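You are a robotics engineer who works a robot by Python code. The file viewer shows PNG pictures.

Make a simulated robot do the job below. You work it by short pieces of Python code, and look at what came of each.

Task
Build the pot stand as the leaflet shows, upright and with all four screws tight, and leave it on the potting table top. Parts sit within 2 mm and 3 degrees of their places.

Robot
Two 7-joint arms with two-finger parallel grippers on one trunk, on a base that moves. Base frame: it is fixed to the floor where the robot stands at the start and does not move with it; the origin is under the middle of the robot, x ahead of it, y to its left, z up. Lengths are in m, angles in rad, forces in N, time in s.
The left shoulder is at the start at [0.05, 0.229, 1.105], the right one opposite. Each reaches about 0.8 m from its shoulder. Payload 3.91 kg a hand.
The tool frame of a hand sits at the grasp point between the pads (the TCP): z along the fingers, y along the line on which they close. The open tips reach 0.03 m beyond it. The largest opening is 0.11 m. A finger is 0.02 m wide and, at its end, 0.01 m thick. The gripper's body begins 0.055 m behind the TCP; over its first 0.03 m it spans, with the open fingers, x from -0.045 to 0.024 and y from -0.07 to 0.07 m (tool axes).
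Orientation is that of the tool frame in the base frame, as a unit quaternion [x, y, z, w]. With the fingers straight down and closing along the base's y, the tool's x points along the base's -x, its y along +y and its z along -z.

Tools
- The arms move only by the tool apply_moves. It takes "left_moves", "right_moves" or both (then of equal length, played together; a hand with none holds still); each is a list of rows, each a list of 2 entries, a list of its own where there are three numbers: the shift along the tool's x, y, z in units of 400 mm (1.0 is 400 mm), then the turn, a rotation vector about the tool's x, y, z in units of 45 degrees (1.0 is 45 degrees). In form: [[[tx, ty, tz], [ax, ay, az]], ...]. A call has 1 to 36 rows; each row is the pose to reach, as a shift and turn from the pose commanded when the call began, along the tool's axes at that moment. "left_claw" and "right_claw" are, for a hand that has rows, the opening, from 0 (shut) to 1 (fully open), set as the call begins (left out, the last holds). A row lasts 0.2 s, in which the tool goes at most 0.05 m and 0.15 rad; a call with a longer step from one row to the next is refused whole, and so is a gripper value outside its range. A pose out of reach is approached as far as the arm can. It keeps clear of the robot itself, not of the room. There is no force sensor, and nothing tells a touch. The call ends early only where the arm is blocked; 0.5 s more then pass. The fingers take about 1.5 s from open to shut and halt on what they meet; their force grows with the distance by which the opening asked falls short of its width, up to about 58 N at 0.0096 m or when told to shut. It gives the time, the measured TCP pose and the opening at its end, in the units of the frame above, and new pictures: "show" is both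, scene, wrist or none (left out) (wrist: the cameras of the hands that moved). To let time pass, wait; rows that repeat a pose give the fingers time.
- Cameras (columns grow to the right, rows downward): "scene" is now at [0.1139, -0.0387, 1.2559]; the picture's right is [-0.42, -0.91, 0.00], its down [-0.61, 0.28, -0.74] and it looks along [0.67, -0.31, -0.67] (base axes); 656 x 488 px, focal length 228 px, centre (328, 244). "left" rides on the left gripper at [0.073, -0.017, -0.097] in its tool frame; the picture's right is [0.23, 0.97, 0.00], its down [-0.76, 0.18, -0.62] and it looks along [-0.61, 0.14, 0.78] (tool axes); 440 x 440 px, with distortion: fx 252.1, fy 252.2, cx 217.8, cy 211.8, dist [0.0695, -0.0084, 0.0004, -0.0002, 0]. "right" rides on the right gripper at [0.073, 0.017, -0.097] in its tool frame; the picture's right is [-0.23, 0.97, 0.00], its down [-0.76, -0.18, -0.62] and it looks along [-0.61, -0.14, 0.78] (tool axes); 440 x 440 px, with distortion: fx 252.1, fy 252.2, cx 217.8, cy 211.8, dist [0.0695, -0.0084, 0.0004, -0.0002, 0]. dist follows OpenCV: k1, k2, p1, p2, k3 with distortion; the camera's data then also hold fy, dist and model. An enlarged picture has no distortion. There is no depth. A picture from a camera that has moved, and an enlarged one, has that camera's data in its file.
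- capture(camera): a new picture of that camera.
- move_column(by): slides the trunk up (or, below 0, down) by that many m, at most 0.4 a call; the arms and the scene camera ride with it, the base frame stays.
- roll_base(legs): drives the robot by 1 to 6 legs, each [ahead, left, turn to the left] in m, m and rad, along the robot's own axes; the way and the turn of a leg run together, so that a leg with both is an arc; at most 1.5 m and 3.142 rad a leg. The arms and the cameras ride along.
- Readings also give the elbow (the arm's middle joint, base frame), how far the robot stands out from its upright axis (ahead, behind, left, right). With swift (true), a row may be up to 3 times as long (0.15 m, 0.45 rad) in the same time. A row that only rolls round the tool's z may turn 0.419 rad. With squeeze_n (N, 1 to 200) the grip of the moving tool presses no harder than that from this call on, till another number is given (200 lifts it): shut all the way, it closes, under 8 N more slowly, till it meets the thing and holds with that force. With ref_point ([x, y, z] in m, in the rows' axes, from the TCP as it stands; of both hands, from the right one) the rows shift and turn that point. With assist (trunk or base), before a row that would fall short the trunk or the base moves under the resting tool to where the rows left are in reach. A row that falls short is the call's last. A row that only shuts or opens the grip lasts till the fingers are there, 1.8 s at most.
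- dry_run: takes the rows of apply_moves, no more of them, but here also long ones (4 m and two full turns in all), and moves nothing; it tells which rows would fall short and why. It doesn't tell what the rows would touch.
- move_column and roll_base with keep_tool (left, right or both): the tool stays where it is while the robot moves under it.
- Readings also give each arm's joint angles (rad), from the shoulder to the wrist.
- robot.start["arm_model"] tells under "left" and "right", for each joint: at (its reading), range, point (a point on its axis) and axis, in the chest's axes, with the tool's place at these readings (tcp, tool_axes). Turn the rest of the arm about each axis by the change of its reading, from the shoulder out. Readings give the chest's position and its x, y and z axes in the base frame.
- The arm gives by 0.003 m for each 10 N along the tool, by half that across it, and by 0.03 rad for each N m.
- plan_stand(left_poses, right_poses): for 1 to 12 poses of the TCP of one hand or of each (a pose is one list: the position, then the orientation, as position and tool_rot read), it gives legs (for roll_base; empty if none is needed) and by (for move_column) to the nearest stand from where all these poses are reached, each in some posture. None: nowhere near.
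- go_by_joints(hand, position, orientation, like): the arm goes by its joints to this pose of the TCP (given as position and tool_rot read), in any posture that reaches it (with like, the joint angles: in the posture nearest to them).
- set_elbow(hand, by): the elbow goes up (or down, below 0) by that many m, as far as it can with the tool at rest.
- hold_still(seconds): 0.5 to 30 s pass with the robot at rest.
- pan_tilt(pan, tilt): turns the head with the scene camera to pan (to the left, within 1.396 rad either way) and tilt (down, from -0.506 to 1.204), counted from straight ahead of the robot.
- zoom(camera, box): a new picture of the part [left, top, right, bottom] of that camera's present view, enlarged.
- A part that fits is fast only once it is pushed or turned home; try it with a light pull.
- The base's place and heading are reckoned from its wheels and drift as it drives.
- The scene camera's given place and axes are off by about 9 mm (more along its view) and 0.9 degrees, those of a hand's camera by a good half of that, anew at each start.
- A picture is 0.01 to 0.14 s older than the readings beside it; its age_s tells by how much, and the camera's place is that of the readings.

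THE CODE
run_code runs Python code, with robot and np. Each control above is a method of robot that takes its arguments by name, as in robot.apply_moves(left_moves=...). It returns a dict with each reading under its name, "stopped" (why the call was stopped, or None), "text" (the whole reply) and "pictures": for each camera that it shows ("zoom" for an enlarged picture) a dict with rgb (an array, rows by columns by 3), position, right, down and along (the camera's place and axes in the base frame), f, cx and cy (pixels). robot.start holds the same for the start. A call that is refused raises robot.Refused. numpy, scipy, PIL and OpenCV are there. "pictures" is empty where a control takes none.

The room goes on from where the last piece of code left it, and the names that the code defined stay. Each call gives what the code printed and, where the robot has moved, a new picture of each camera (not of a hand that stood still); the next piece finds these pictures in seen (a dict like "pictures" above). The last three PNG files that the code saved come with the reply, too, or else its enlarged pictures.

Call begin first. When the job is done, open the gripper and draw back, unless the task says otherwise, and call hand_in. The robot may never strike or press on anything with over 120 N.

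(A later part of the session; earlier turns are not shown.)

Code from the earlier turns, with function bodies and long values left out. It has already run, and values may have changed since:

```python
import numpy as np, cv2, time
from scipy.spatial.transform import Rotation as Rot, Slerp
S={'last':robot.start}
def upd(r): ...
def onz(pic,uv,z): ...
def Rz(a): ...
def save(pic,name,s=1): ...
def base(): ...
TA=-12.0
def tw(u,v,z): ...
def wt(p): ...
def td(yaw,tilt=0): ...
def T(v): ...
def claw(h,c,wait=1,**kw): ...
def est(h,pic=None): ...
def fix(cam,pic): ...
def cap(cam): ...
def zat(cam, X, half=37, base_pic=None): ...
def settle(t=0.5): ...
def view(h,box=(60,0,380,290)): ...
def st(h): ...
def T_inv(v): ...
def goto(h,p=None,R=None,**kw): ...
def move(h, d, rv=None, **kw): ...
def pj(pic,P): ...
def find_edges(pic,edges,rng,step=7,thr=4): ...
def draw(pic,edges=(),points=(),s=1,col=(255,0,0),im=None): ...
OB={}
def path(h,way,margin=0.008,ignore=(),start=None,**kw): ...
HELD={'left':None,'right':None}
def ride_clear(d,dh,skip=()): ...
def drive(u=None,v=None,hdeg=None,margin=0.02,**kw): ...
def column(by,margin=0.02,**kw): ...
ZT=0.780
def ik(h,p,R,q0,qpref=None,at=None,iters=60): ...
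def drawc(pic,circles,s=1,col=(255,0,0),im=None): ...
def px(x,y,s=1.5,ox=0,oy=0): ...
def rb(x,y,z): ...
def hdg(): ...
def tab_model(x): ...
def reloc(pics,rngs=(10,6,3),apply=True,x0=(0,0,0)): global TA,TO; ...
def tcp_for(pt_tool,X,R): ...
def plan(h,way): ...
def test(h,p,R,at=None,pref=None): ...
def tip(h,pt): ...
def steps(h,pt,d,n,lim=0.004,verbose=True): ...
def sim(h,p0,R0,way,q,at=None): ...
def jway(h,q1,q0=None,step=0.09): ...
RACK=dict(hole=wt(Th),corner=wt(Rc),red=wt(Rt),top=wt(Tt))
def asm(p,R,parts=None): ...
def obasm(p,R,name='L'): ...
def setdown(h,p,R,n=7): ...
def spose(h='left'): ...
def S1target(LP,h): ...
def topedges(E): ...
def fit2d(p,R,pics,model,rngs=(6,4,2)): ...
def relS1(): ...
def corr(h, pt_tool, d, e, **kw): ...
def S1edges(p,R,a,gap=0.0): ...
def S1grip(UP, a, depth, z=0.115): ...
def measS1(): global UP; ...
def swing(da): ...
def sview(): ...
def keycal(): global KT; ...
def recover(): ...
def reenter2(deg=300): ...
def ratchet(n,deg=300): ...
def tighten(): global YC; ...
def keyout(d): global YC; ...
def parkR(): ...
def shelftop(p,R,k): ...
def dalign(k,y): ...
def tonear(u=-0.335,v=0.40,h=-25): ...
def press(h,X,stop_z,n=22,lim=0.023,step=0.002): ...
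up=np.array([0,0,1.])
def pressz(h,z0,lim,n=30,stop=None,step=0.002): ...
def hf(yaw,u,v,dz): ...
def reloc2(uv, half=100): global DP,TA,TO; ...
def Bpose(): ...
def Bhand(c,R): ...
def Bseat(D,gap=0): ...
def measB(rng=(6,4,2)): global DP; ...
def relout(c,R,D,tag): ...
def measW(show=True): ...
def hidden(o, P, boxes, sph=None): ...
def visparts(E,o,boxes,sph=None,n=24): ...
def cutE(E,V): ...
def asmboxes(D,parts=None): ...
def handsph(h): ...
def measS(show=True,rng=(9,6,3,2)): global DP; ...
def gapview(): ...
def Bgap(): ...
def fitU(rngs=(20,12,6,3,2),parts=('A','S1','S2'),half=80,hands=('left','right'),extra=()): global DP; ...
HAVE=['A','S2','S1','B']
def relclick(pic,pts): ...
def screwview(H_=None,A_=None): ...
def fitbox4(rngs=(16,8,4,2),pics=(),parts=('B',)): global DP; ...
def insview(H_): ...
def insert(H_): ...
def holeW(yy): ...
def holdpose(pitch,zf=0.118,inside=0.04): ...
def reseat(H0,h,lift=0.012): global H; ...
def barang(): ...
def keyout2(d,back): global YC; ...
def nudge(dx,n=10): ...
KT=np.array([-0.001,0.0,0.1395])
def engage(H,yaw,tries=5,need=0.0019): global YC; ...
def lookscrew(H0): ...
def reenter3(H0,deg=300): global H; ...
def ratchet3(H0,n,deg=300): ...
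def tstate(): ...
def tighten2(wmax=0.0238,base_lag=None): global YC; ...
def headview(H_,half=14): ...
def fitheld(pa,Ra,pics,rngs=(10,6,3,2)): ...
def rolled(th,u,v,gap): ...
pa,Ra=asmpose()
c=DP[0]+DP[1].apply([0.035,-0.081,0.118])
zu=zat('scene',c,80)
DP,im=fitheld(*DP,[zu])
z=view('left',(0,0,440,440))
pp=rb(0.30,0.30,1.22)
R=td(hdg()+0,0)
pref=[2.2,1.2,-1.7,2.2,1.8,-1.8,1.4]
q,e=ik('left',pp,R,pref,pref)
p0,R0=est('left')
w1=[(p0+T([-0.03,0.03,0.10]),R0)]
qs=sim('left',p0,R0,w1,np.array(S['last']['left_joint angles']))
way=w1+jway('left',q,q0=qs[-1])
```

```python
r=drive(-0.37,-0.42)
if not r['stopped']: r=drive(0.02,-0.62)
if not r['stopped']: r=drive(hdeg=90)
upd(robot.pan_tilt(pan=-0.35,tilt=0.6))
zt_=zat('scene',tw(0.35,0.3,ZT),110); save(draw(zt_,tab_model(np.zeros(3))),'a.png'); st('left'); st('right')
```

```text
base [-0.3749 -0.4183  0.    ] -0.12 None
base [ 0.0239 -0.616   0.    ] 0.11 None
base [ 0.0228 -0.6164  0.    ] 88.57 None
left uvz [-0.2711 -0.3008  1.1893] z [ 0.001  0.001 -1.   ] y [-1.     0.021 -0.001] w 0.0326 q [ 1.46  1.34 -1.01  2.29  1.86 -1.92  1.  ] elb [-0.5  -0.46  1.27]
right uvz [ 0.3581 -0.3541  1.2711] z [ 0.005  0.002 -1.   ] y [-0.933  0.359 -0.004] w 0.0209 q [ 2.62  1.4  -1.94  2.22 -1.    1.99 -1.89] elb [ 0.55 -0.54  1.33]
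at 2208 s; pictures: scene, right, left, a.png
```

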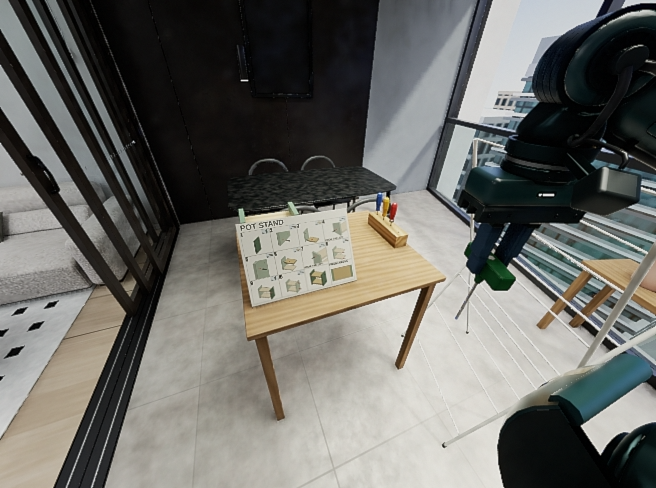

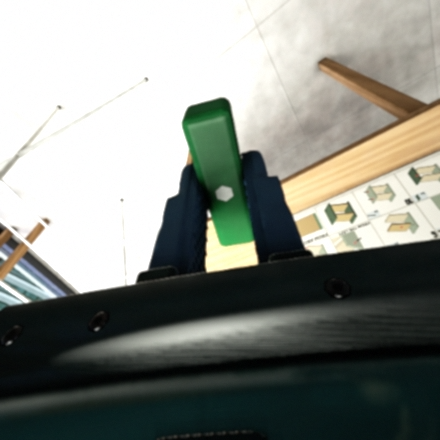

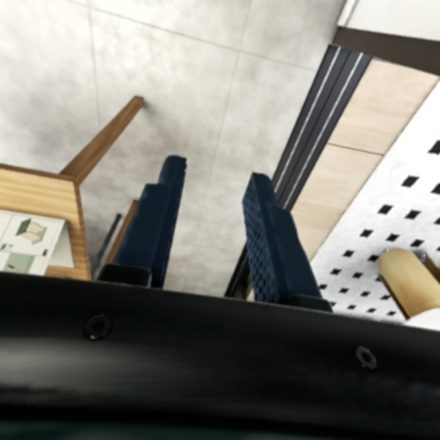

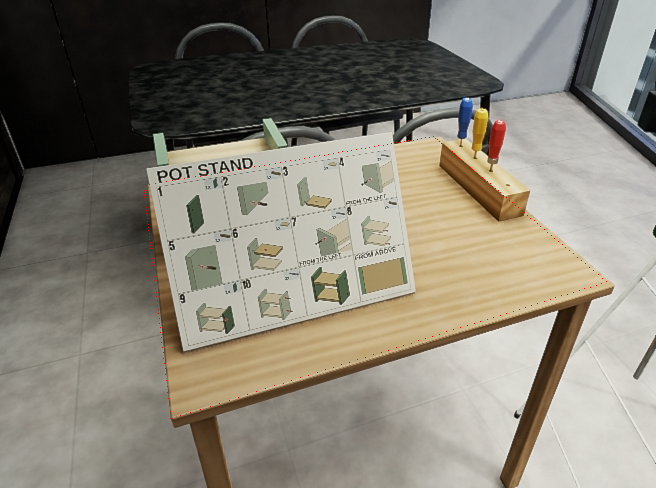

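```python
ims=reloc([zt_],rngs=(8,5,3)); save(ims[0],'a.png'); print(wt(base()[0]),hdg())
z=fix('scene',robot.zoom(camera='scene',box=[300,255,364,302.6])['pictures']['zoom']); save(cv2.resize(z['rgb'],None,fx=1.5,fy=1.5,interpolation=cv2.INTER_CUBIC),'b.png')
print(S['last']['chest position'][2])
at=(0.285,-0.25,90,1.24); qR=S['last']['right_joint angles']
for yw in (0,):
    for zz in (1.14,1.05,0.928):
        print(yw,zz,test('right',tw(0.767,0.292,zz),td(yw,0),at=at,pref=qR))
way=[(rb(0.50,-0.46,1.16),td(hdg()-90,0))]
plan('right',way)
```

```text
n 156 med px 0.47
table shift [-0.0003 -0.002  -0.0161]
[ 0.0329 -0.614   0.    ] 89.49457639111314
1.272
0 1.14 (array([ 2.03,  0.89, -2.15,  0.95, -1.22,  1.57, -1.59]), 'err 0.000', 'm 0.42', {'rack': (0.059, 'held')})
0 1.05 (array([ 1.88,  0.92, -2.17,  1.01, -1.22,  1.38, -1.57]), 'err 0.000', 'm 0.40', {'rack': (0.054, 'held')})
0 0.928 (array([ 1.6 ,  0.85, -2.16,  0.9 , -1.18,  1.15, -1.61]), 'err 0.000', 'm 0.40', {'rack': (-0.003, 'held')})
  end q [ 2.14  1.05 -2.2   1.3  -1.28  1.54 -1.41] min margin 0.03 elb [ 0.52 -0.42  1.35]
every row is in reach {}
at 2208 s; pictures: scene, a.png, b.png
```

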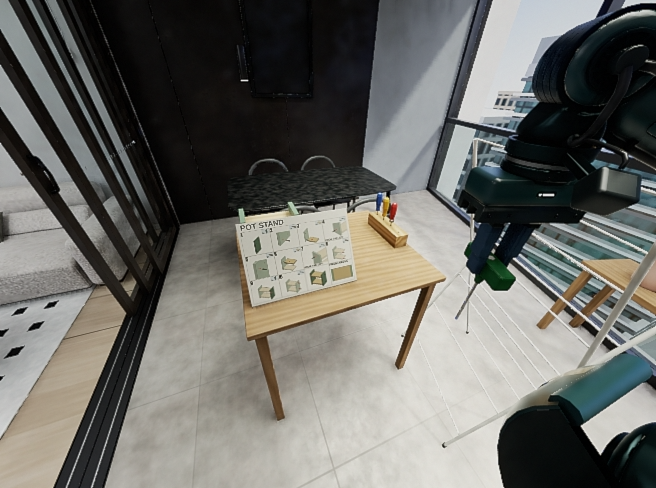

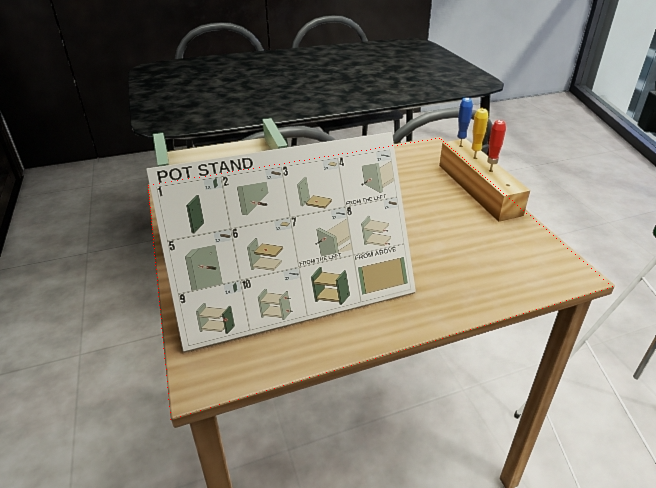

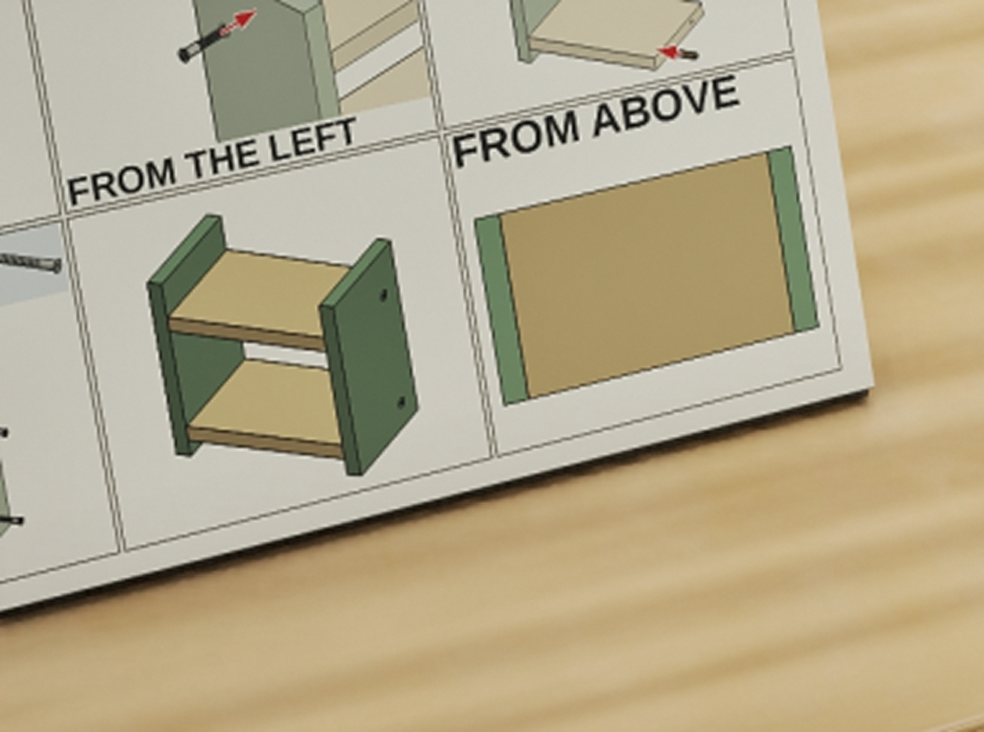

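```python
path('right',[(rb(0.53,-0.46,1.17),td(0,0))],vmax=0.04)
column(1.24-S['last']['chest position'][2])
r=drive(0.14,-0.40,hdeg=90)
if not r['stopped']: r=drive(0.20,-0.30)
upd(robot.pan_tilt(pan=-0.6,tilt=0.65))
zt_=zat('scene',tw(0.5,0.25,ZT),150); ims=reloc([zt_],rngs=(8,5,3)); save(ims[0],'a.png'); print(wt(base()[0]),hdg()); st('right'); st('left')
print(ride_clear(tw(0.285,-0.25,0)-base()[0],0))
pc=cap('scene'); im=pc['rgb'].copy()
P=np.array([tw(*p) for p in OB['dryer'].data[::3]]); P=P[(P-pc['position'])@pc['along']>0.05]
for q_ in pj(pc,P):
    if 0<=q_[0]<656 and 0<=q_[1]<488: cv2.circle(im,(int(q_[0]),int(q_[1])),0,(255,0,0),-1)
save(cv2.resize(im,None,fx=1.6,fy=1.6),'b.png')
```

```text
right uvz [ 0.4981 -0.0893  1.1694] z [-0.003  0.004 -1.   ] y [-0.001  1.     0.004] w 0.0209 q [ 2.07  0.95 -2.14  1.12 -1.25  1.55 -1.49] elb [ 0.5  -0.39  1.36]
chest 1.241 None {}
base [ 0.1358 -0.3986  0.    ] 89.95 None
base [ 0.2048 -0.3017  0.    ] 90.07 None
n 138 med px 0.82
table shift [ 0.0085 -0.005   0.0026]
[ 0.1957 -0.2968  0.    ] 89.9179046787562
right uvz [0.6583 0.2291 1.1364] z [-0.004  0.002 -1.   ] y [-0.005  1.     0.002] w 0.0209 q [ 2.09  0.94 -2.18  1.12 -1.22  1.54 -1.49] elb [ 0.66 -0.07  1.33]
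left uvz [-0.1056  0.013   1.1565] z [ 0.002 -0.    -1.   ] y [-1.     0.002 -0.002] w 0.0326 q [ 1.44  1.34 -1.01  2.29  1.85 -1.91  1.  ] elb [-0.33 -0.15  1.24]
{}
at 2218 s; pictures: scene, right, left, a.png, b.png
```

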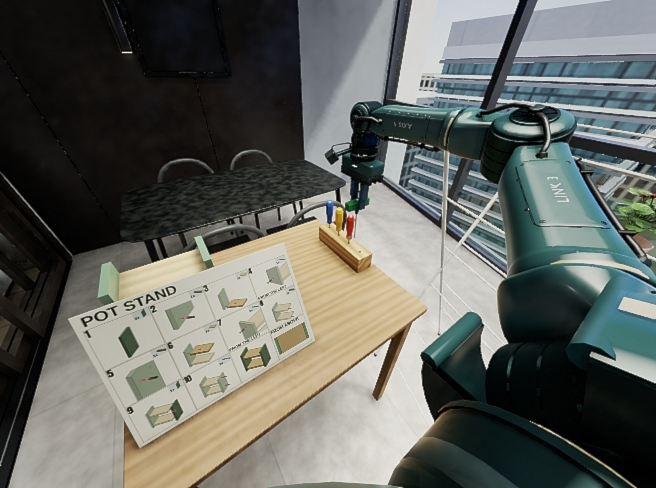

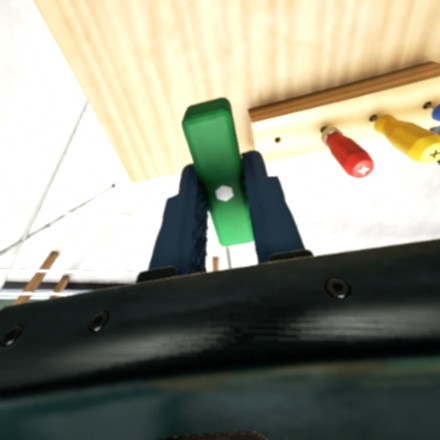

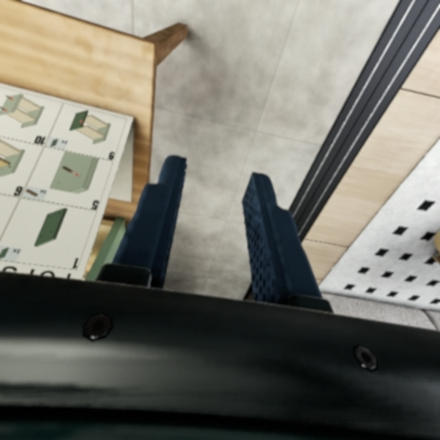

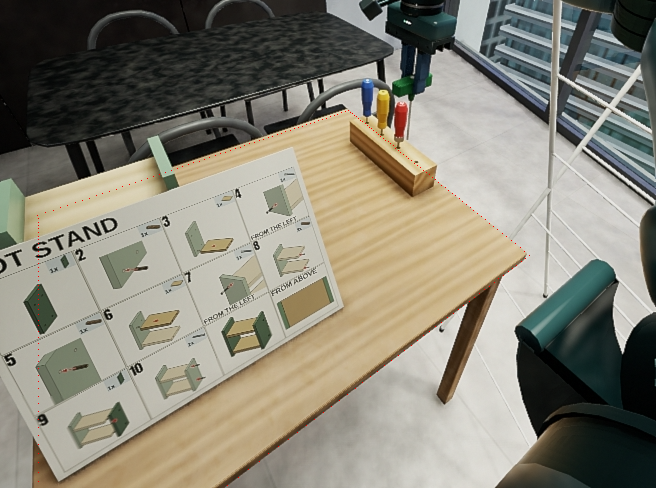

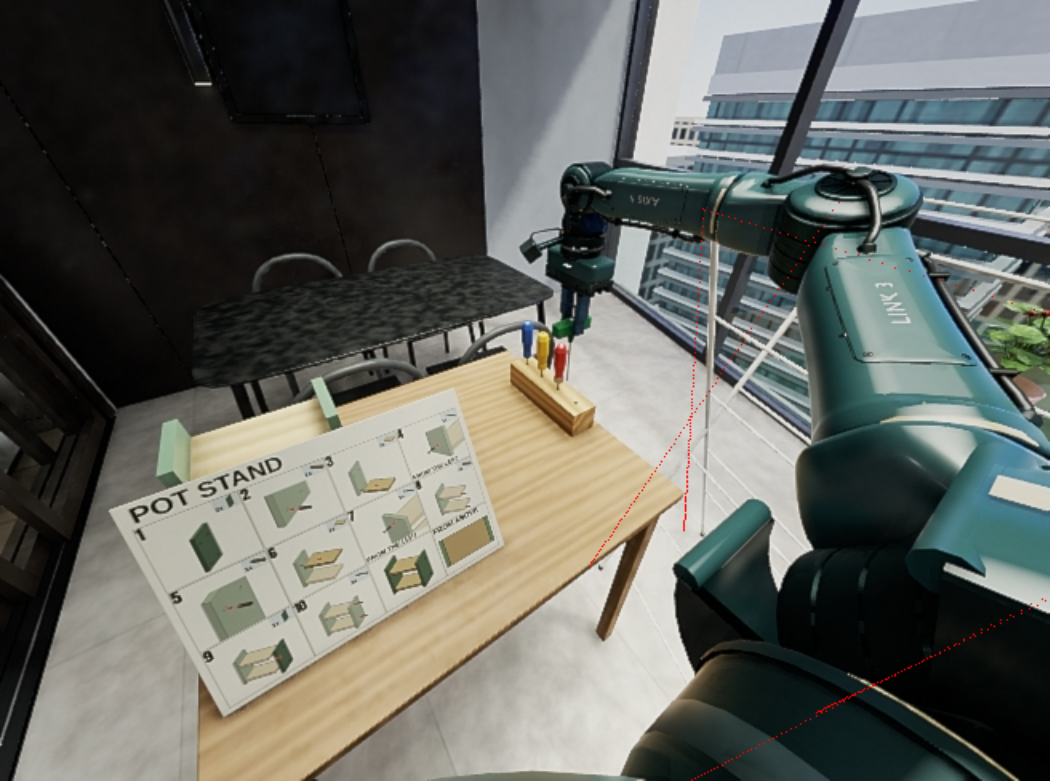

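```python
r=drive(0.28,-0.255)
zt_=zat('scene',tw(0.55,0.25,ZT),150); ims=reloc([zt_],rngs=(8,5,3)); print(wt(base()[0]),hdg()); st('right')
Hk=tw(0.768,0.292,0.851)
R=td(0,0); goto('right',tw(0.735,0.245,1.06),R,vmax=0.025,hold=1)
zr=zat('right',Hk,35); zs=zat('scene',Hk+[0,0,0.03],24)
save(draw(zr,points=[Hk],s=2),'a.png'); save(draw(zs,points=[Hk,tip('right',KT)],s=1.5),'b.png')
```

```text
base [ 0.279  -0.2564  0.    ] 89.46 None
n 114 med px 0.25
table shift [ 0.0007  0.0017 -0.0011]
[ 0.2786 -0.2578  0.    ] 89.52462376587654
right uvz [0.7429 0.2698 1.1352] z [-0.004  0.002 -1.   ] y [-0.005  1.     0.002] w 0.0209 q [ 2.09  0.94 -2.18  1.12 -1.22  1.54 -1.49] elb [ 0.75 -0.03  1.33]
clear {'dryer': (0.043, 'arm')}
right uvz [0.7344 0.2453 1.0606] z [-0.004  0.001 -1.   ] y [-0.005  1.     0.001] w 0.0209 q [ 1.97  1.06 -2.14  1.32 -1.33  1.41 -1.39] elb [ 0.77 -0.05  1.29]
at 2221 s; pictures: scene, right, left, a.png, b.png
```

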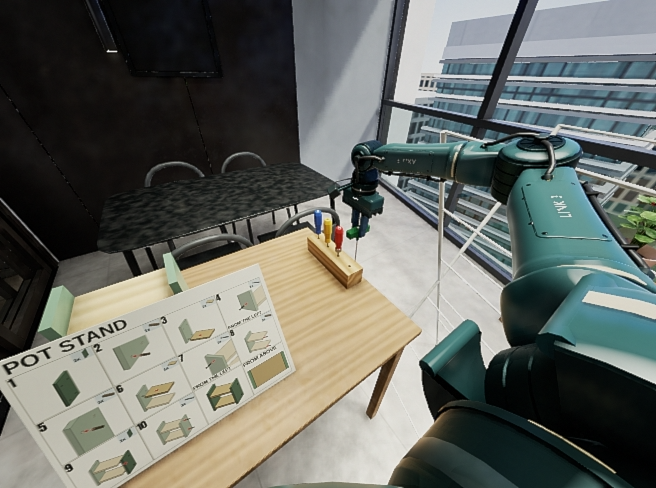

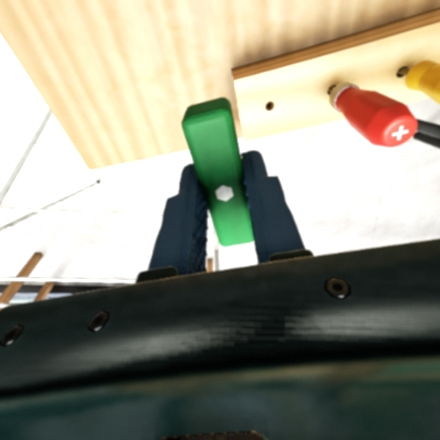

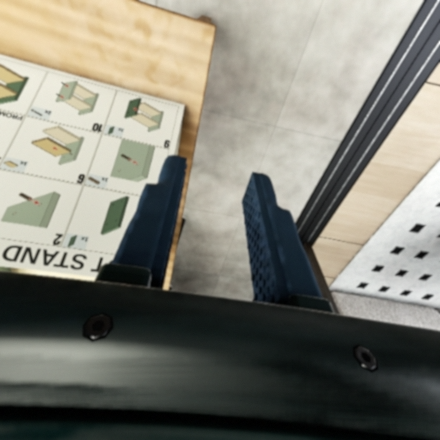

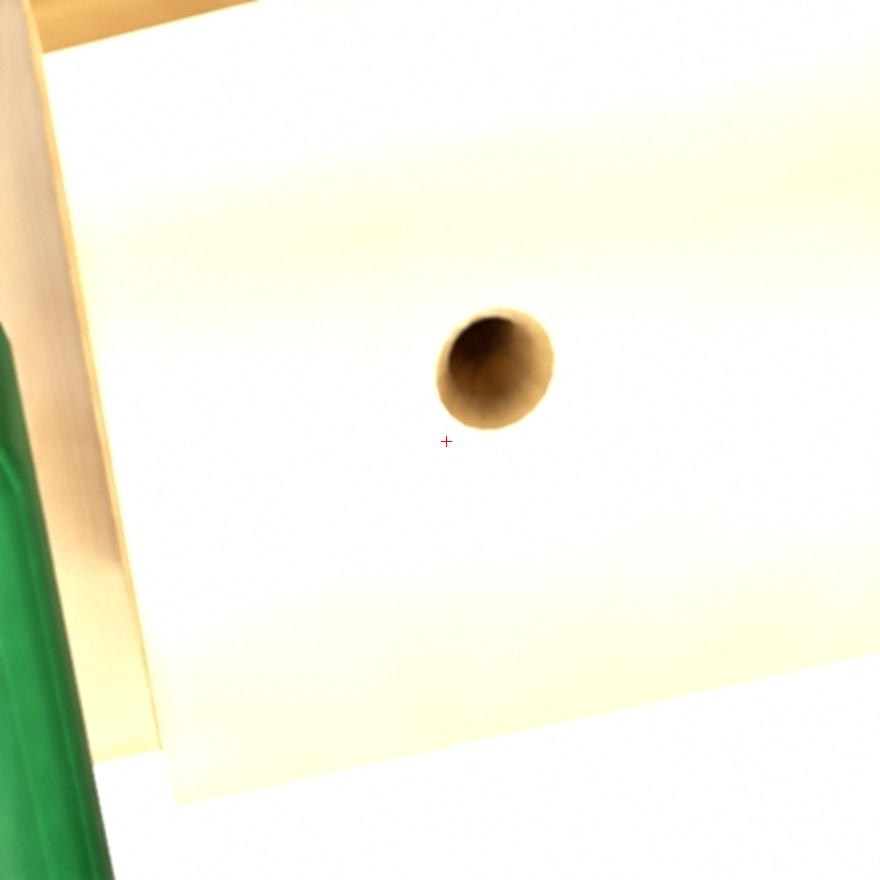

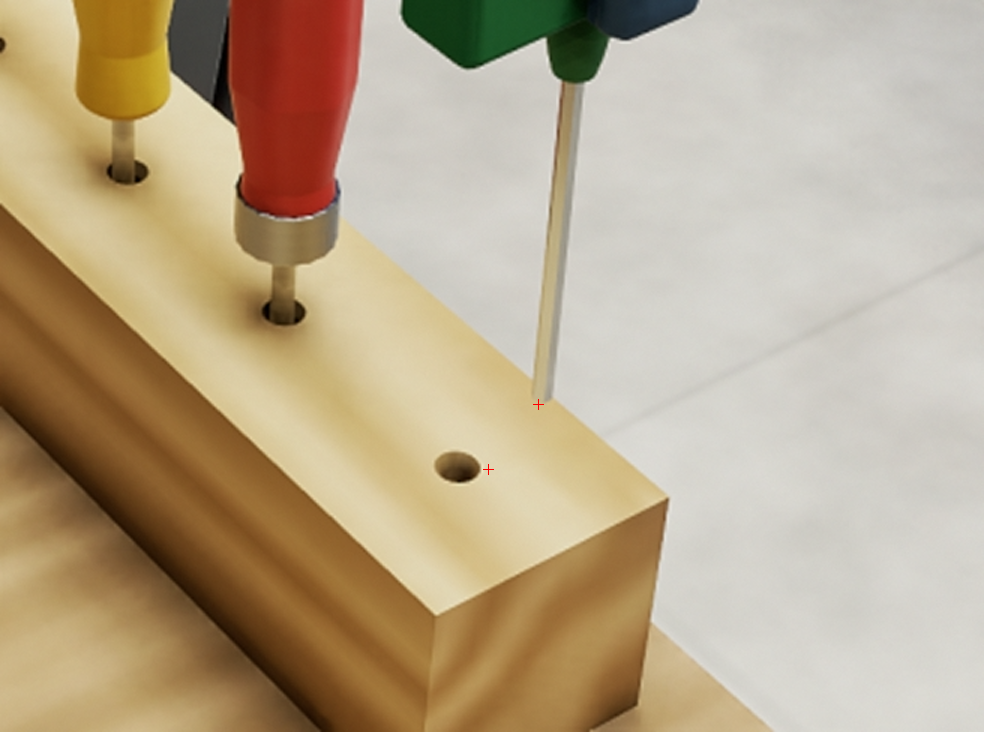

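```python
A1=onz(zr,px(495,368,2),0.851); A2=onz(zs,px(458,467,1.5),0.851); print(wt(A1),wt(A2))
Hk=(A1+A2)/2; Hk[2]=0.851
KT=np.array([-0.002,0,0.1387])
way=[(tcp_for(KT,Hk+[0,0,0.03],R),R),(tcp_for(KT,Hk+[0,0,0.004],R),R)]
plan('right',way+[(tcp_for(KT,Hk-[0,0,0.06],R),R)])
path('right',way,vmax=0.02,hold=1,ignore=('rack',))
zs=zat('scene',Hk+[0,0,0.01],12); save(drawc(zs,[(Hk,up,0.005),(tip('right',KT),up,0.002)],s=1.5),'b.png')
```

```text
[0.7625 0.2971 0.851 ] [0.7625 0.2965 0.851 ]
  end q [ 1.56  0.81 -2.11  0.82 -1.19  1.18 -1.64] min margin 0.43 elb [0.72 0.02 1.23]
every row is in reach {'rack': (-0.002, 'held'), 'dryer': (0.046, 'arm')}
clear {'rack': (-0.001, 'held'), 'dryer': (0.046, 'arm')}
right uvz [0.7604 0.2957 0.994 ] z [ 0.005 -0.002 -1.   ] y [ 0.004  1.    -0.002] w 0.0209 q [ 1.7   0.86 -2.09  0.91 -1.24  1.3  -1.59] elb [0.73 0.01 1.26]
at 2223 s; pictures: scene, right, b.png
```

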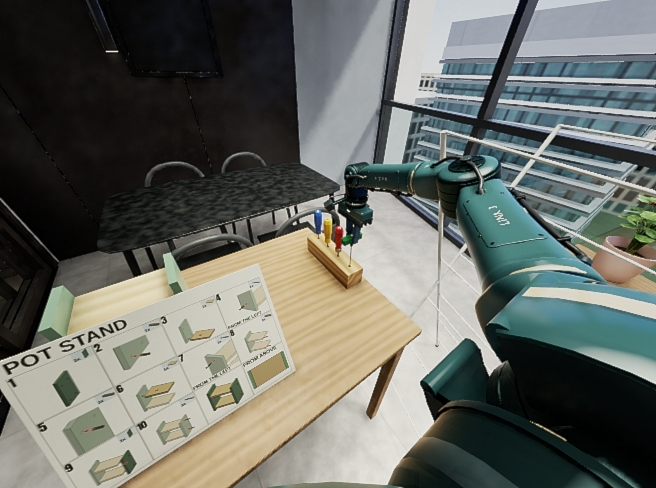

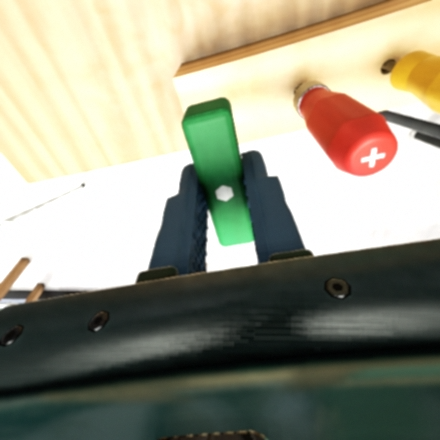

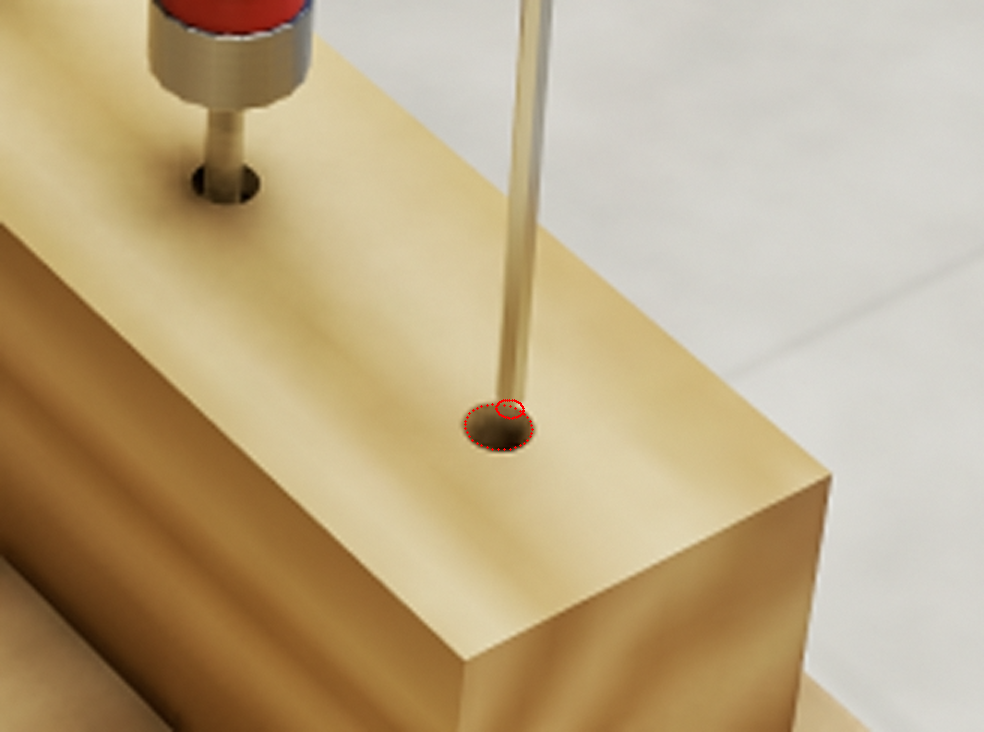

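```python
d=T_inv(Hk-tip('right',KT)); print((d*1e3).round(1))
move('right',[d[0],d[1],0],quiet=True,hold=1,margin=-1)
dev=steps('right',KT,[0,0,-0.004],4,lim=0.003)
if np.linalg.norm(dev)<0.003: dev=steps('right',KT,[0,0,-0.007],6,lim=0.0035)
st('right')
zs=zat('scene',Hk+[0,0,0.07],34); save(cv2.resize(zs['rgb'],None,fx=1.5,fy=1.5,interpolation=cv2.INTER_CUBIC),'b.png')
```

```text
[-0.7  1.3 -4.2]
0 [0.7627 0.2972 0.8514] dev mm [0.3 0.4 0.2]
1 [0.7626 0.297  0.8474] dev mm [0.2 0.2 0.2]
2 [0.7627 0.2975 0.8441] dev mm [0.3 0.7 0.9]
3 [0.7629 0.2973 0.8394] dev mm [0.5 0.5 0.1]
0 [0.7633 0.2972 0.8319] dev mm [ 0.4 -0.1 -0.5]
1 [0.7632 0.2974 0.8252] dev mm [ 0.2  0.1 -0.2]
2 [0.7632 0.2982 0.8183] dev mm [ 0.3  0.9 -0. ]
3 [0.7631 0.2969 0.8106] dev mm [ 0.2 -0.4 -0.8]
4 [0.7635 0.298  0.8045] dev mm [0.5 0.7 0.1]
5 [0.7633 0.2975 0.7971] dev mm [ 0.3  0.2 -0.3]
right uvz [0.7608 0.2979 0.9355] z [ 0.005 -0.004 -1.   ] y [ 0.005  1.    -0.004] w 0.0209 q [ 1.56  0.82 -2.07  0.82 -1.22  1.21 -1.63] elb [0.72 0.02 1.23]
at 2229 s; pictures: scene, right, b.png
```

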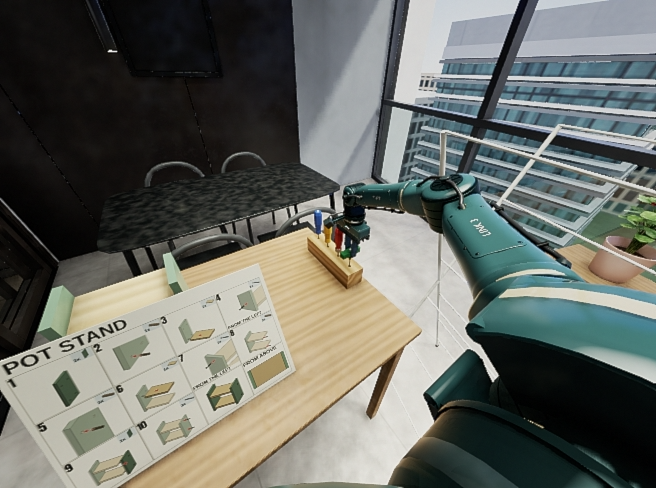

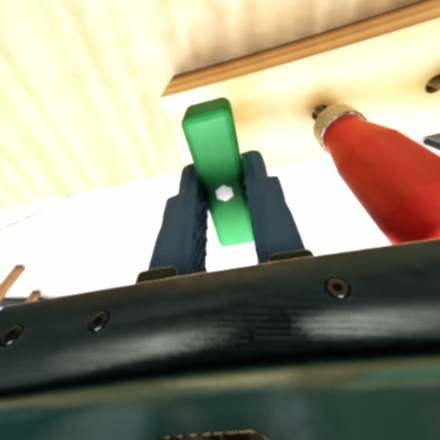

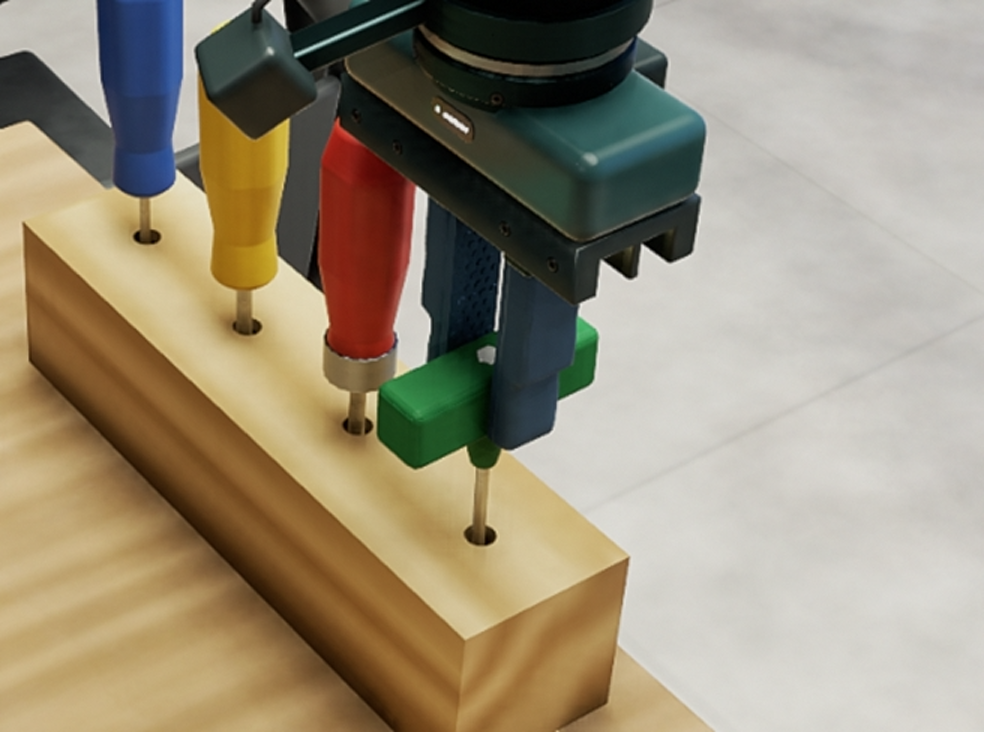

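```python
dev=steps('right',KT,[0,0,-0.002],5,lim=0.0016); st('right')
claw('right',0.32,wait=2); HELD['right']=np.zeros((0,4))
move('right',[0,0,0.10],vmax=0.015,quiet=True,hold=1,margin=-1)
move('right',[0,0,0.06],vmax=0.03,quiet=True,hold=1,margin=-1); st('right')
zs=zat('scene',Hk+[0,0,0.05],34); save(cv2.resize(zs['rgb'],None,fx=1.5,fy=1.5,interpolation=cv2.INTER_CUBIC),'b.png')
```

```text
0 [0.763  0.2972 0.7958] dev mm [-0.3 -0.2  0.7]
1 [0.7631 0.2977 0.7935] dev mm [-0.1  0.2  0.4]
2 [0.7635 0.2973 0.7908] dev mm [ 0.3 -0.2 -0.2]
3 [0.7633 0.2978 0.7904] dev mm [0.  0.3 1.3]
4 [0.7634 0.2976 0.7878] dev mm [0.1 0.1 0.7]
right uvz [0.7609 0.2981 0.9265] z [ 0.006 -0.003 -1.   ] y [ 0.004  1.    -0.003] w 0.0209 q [ 1.53  0.8  -2.06  0.8  -1.21  1.19 -1.64] elb [0.72 0.02 1.22]
right uvz [0.7605 0.2971 1.0865] z [ 0.005 -0.002 -1.   ] y [ 0.004  1.    -0.002] w 0.0347 q [ 1.89  0.87 -2.09  0.92 -1.25  1.49 -1.59] elb [ 0.73 -0.    1.3 ]
at 2236 s; pictures: scene, right, b.png
```

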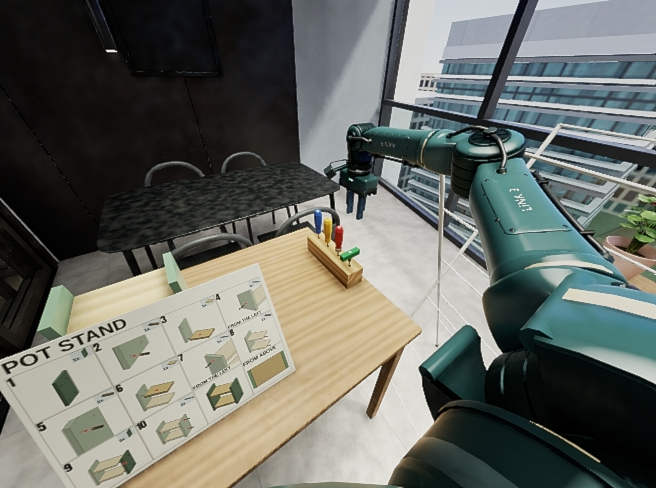

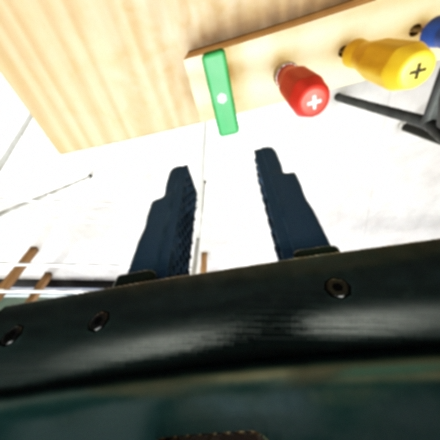

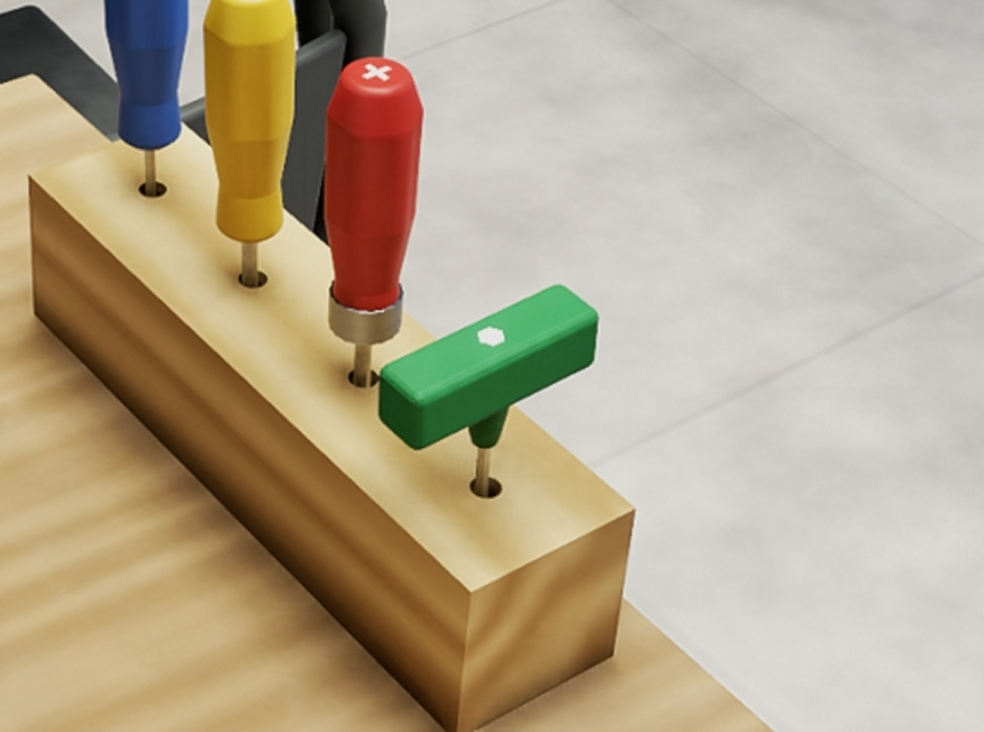

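```python
move('right',[0,0,0.06],vmax=0.03,quiet=True)
r=drive(0.20,-0.30); r=drive(0.14,-0.40); r=drive(0.04,-0.60)
parkR()
r=drive(hdeg=0); r=drive(-0.38,-0.41); r=drive(-0.42,0.12)
upd(robot.pan_tilt(pan=0.45,tilt=0.75))
zt_=zat('scene',tw(0.25,0.33,ZT),125); save(draw(zt_,tab_model(np.zeros(3))),'a.png')
```

```text
base [ 0.2014 -0.2992  0.    ] 89.81 None
base [ 0.1396 -0.4033  0.    ] 89.81 None
base [ 0.0382 -0.5973  0.    ] 89.98 None
base [ 0.0404 -0.5958  0.    ] 1.52 None
base [-0.3816 -0.4113  0.    ] 1.52 None
base [-0.4172  0.1274  0.    ] 1.29 None
at 2261 s; pictures: scene, right, left, a.png
```

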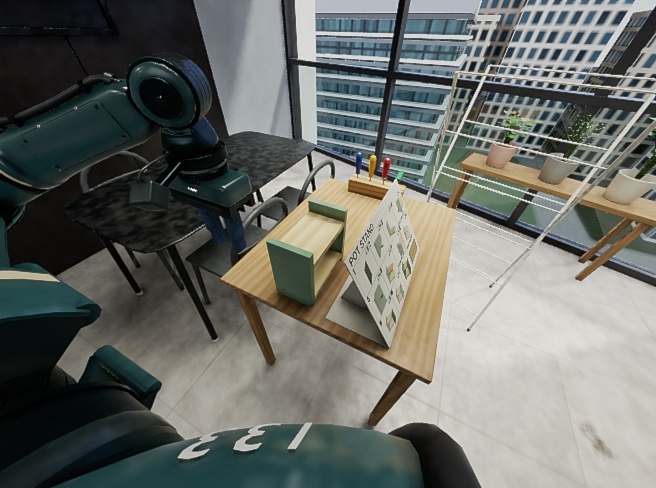

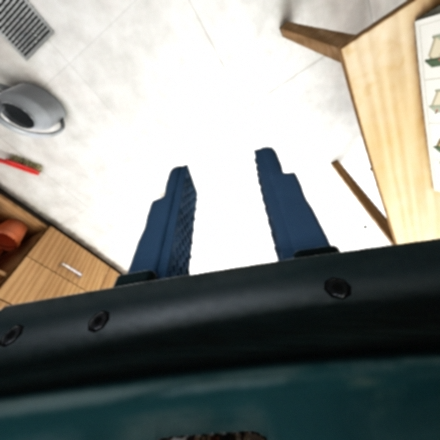

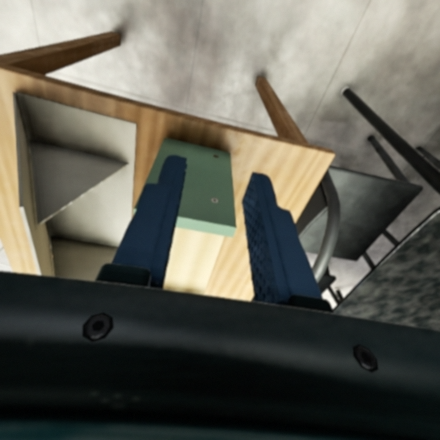

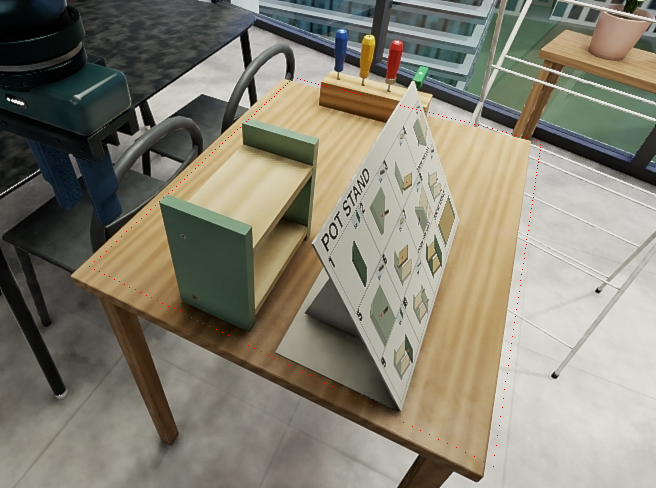

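```python
x=relclick(zt_,[((70,276),(0,0.683)),((484,473),(0,0)),((531,141),(0.82,0))])
ims=reloc([zt_],rngs=(6,4,3),x0=x)
Rt=Rot.from_rotvec(T([0,np.pi/2,0]))*Rz(TA-90); DP=(tw(0.0436,0.4549,0.8098),Rt)
c=DP[0]+DP[1].apply([0.035,-0.081,0.118]); zu=zat('scene',c,62)
DP,im=fitheld(*DP,[zu],rngs=(16,10,6,3,2)); DP,im=fitheld(*DP,[zu],rngs=(3,2))
print(wt(DP[0]),T_inv(DP[1].apply([0,1,0])))
V=visparts(asm(*DP),zu['position'],asmboxes(DP))
save(draw(zu,cutE(asm(*DP),V),s=2),'a.png')
for k in HAVE:
    Vk=visparts(asm(*DP,[k]),zu['position'],asmboxes(DP)); E=cutE(asm(*DP,[k]),Vk)
    O=find_edges(zu,E,4); ei=np.array([o[0] for o in O]);tt=np.array([o[1] for o in O]);q_=np.array([o[2] for o in O]);n_=np.array([o[3] for o in O])
    A_=np.array([e[0] for e in E]);B_=np.array([e[1] for e in E]);P=A_[ei]+(B_[ei]-A_[ei])*tt[:,None]
    r_=((pj(zu,P)-q_)*n_).sum(1)*((P-zu['position'])@zu['along'])/zu['f']*1e3
    print(k,len(O),'edge points; median %.2f mm, 90%% within %.2f mm'%(np.median(np.abs(r_)),np.percentile(np.abs(r_),90)))
save(np.concatenate([zat('scene',DP[0]+DP[1].apply([0,y,0]),10)['rgb'] for y in (-0.14,0)],1),'b.png')
```

```text
click [-0.0146  0.0092  0.0188] [ 0.0034 -0.0032 -0.0008  0.0005 -0.0027  0.0028]
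n 168 med px 0.34
table shift [-0.0182  0.0089  0.0173]
n 430 med px 0.18
fit [0.1 2.2 0.4] [0.01 0.08 0.15]
n 430 med px 0.18
fit [0. 0. 0.] [ 0. -0.  0.]
[0.0435 0.4568 0.8104] [-0.0014  0.0002 -1.    ]
A 156 edge points; median 0.16 mm, 90% within 0.34 mm
S2 64 edge points; median 0.10 mm, 90% within 0.74 mm
S1 100 edge points; median 0.15 mm, 90% within 0.30 mm
B 104 edge points; median 0.15 mm, 90% within 0.37 mm
at 2261 s; pictures: a.png, b.png
```

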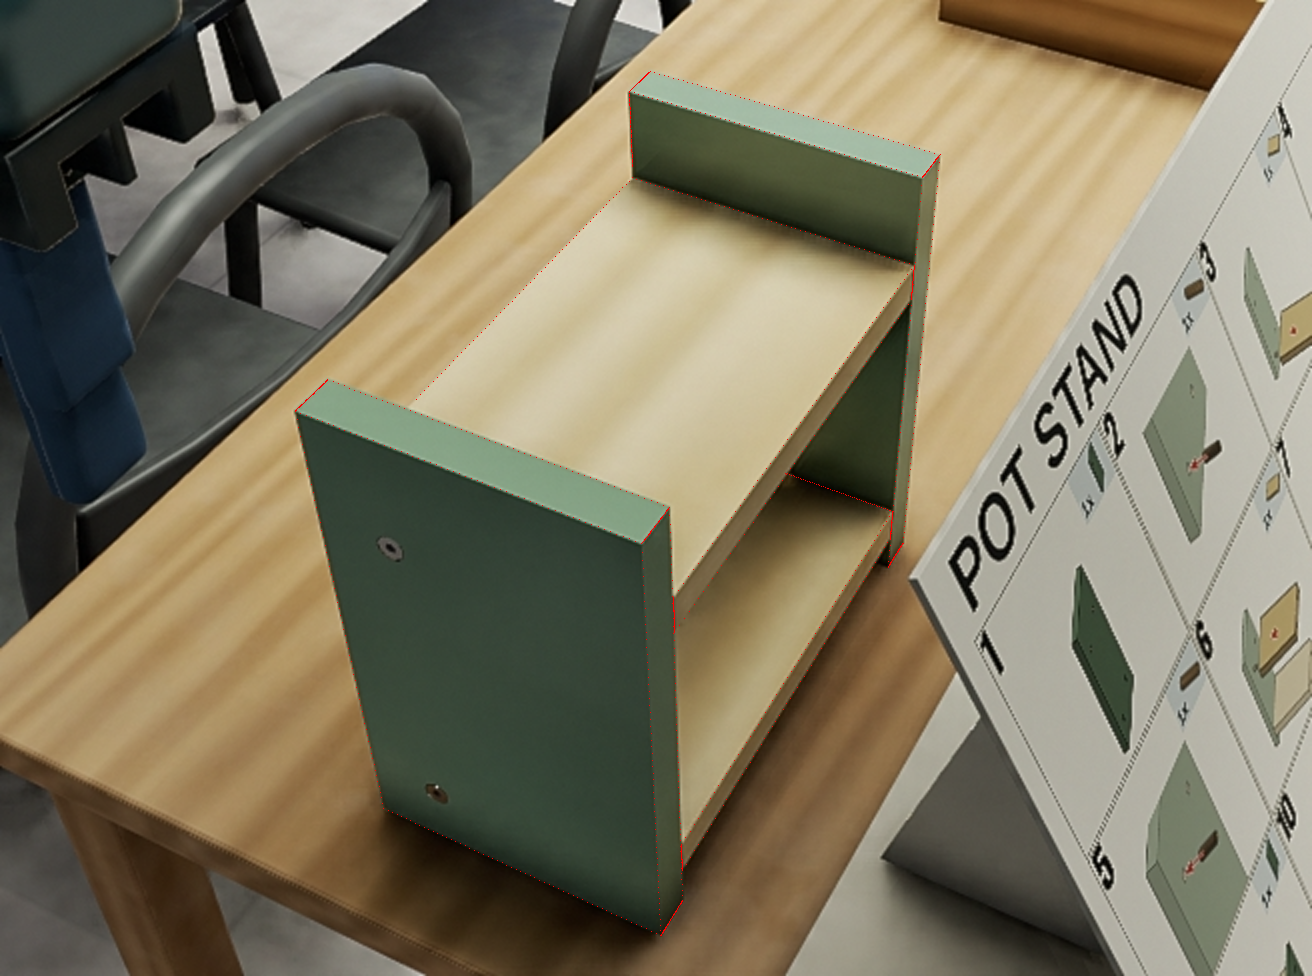

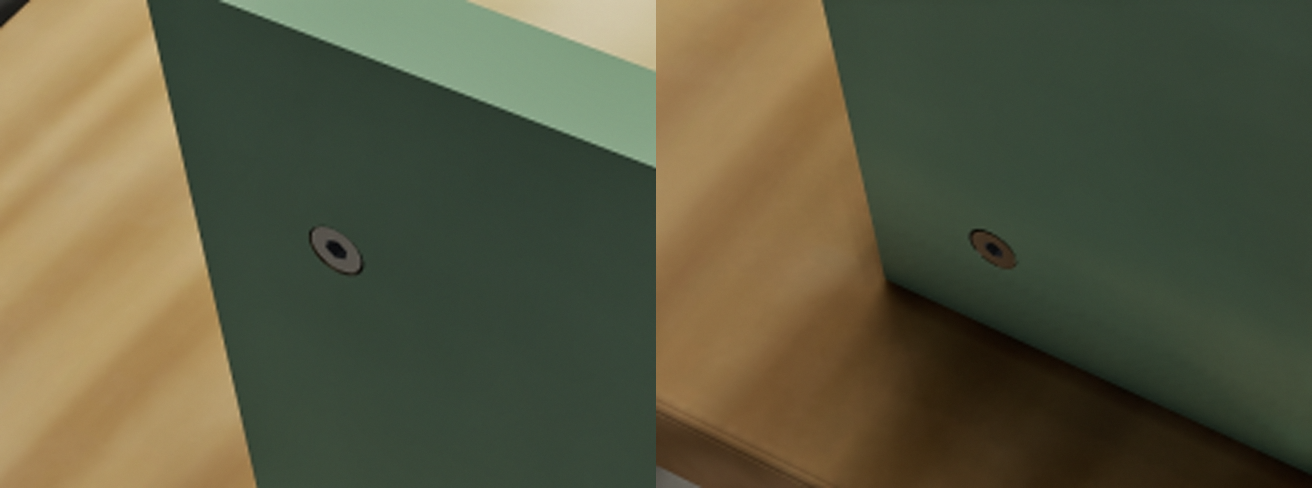

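```python
drive(-0.48,0.22)
claw('left',1.0,wait=2); claw('right',1.0,wait=2); settle(2)
upd(robot.pan_tilt(pan=0.2,tilt=0.65))
save(cv2.resize(zat('scene',tw(0.3,0.35,0.85),100)['rgb'],None,fx=1.5,fy=1.5,interpolation=cv2.INTER_CUBIC),'a.png'); st('left'); st('right')
```

```text
base [-0.4814  0.2129  0.    ] 0.87 None
left uvz [-0.1767  0.5225  1.156 ] z [ 0.    -0.002 -1.   ] y [-0.015  1.    -0.002] w 0.1101 q [ 1.44  1.34 -1.01  2.3   1.85 -1.91  1.  ] elb [-0.35  0.75  1.24]
right uvz [-0.2043 -0.1058  1.2706] z [-0.005  0.002 -1.   ] y [0.328 0.945 0.   ] w 0.1102 q [ 2.71  1.33 -1.97  2.14 -0.93  2.02 -1.89] elb [-0.38 -0.31  1.32]
at 2269 s; pictures: scene, right, left, a.png
```

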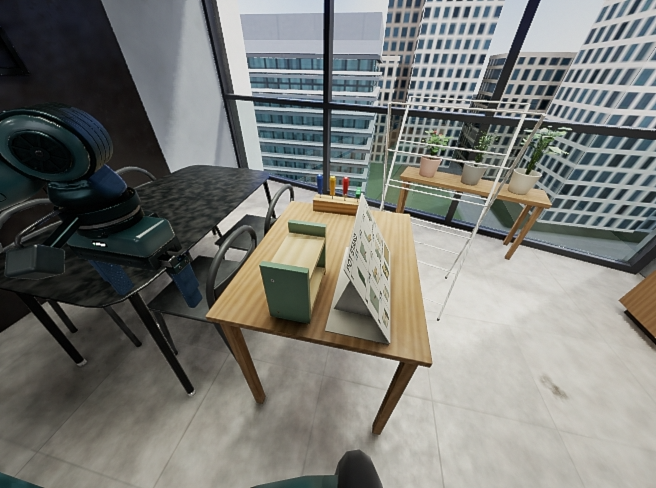

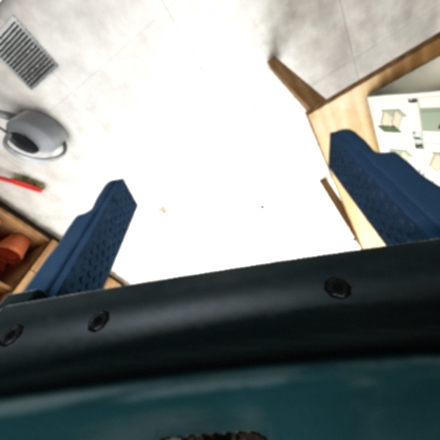

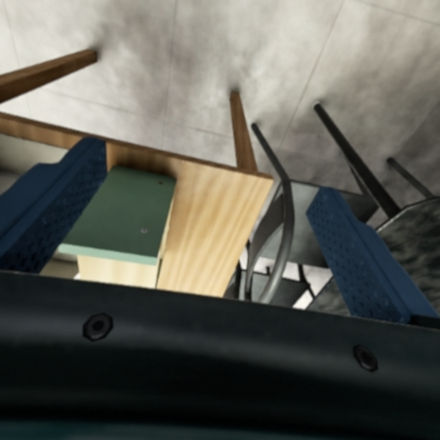

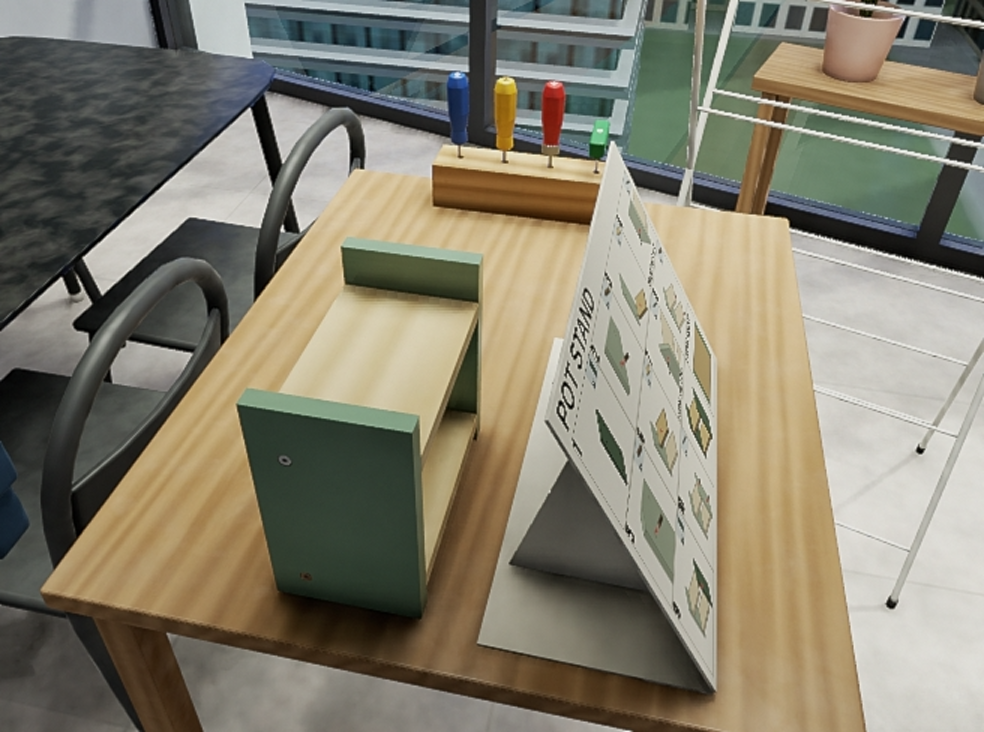

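Request:
hand_in()

```text
Handed in.
```

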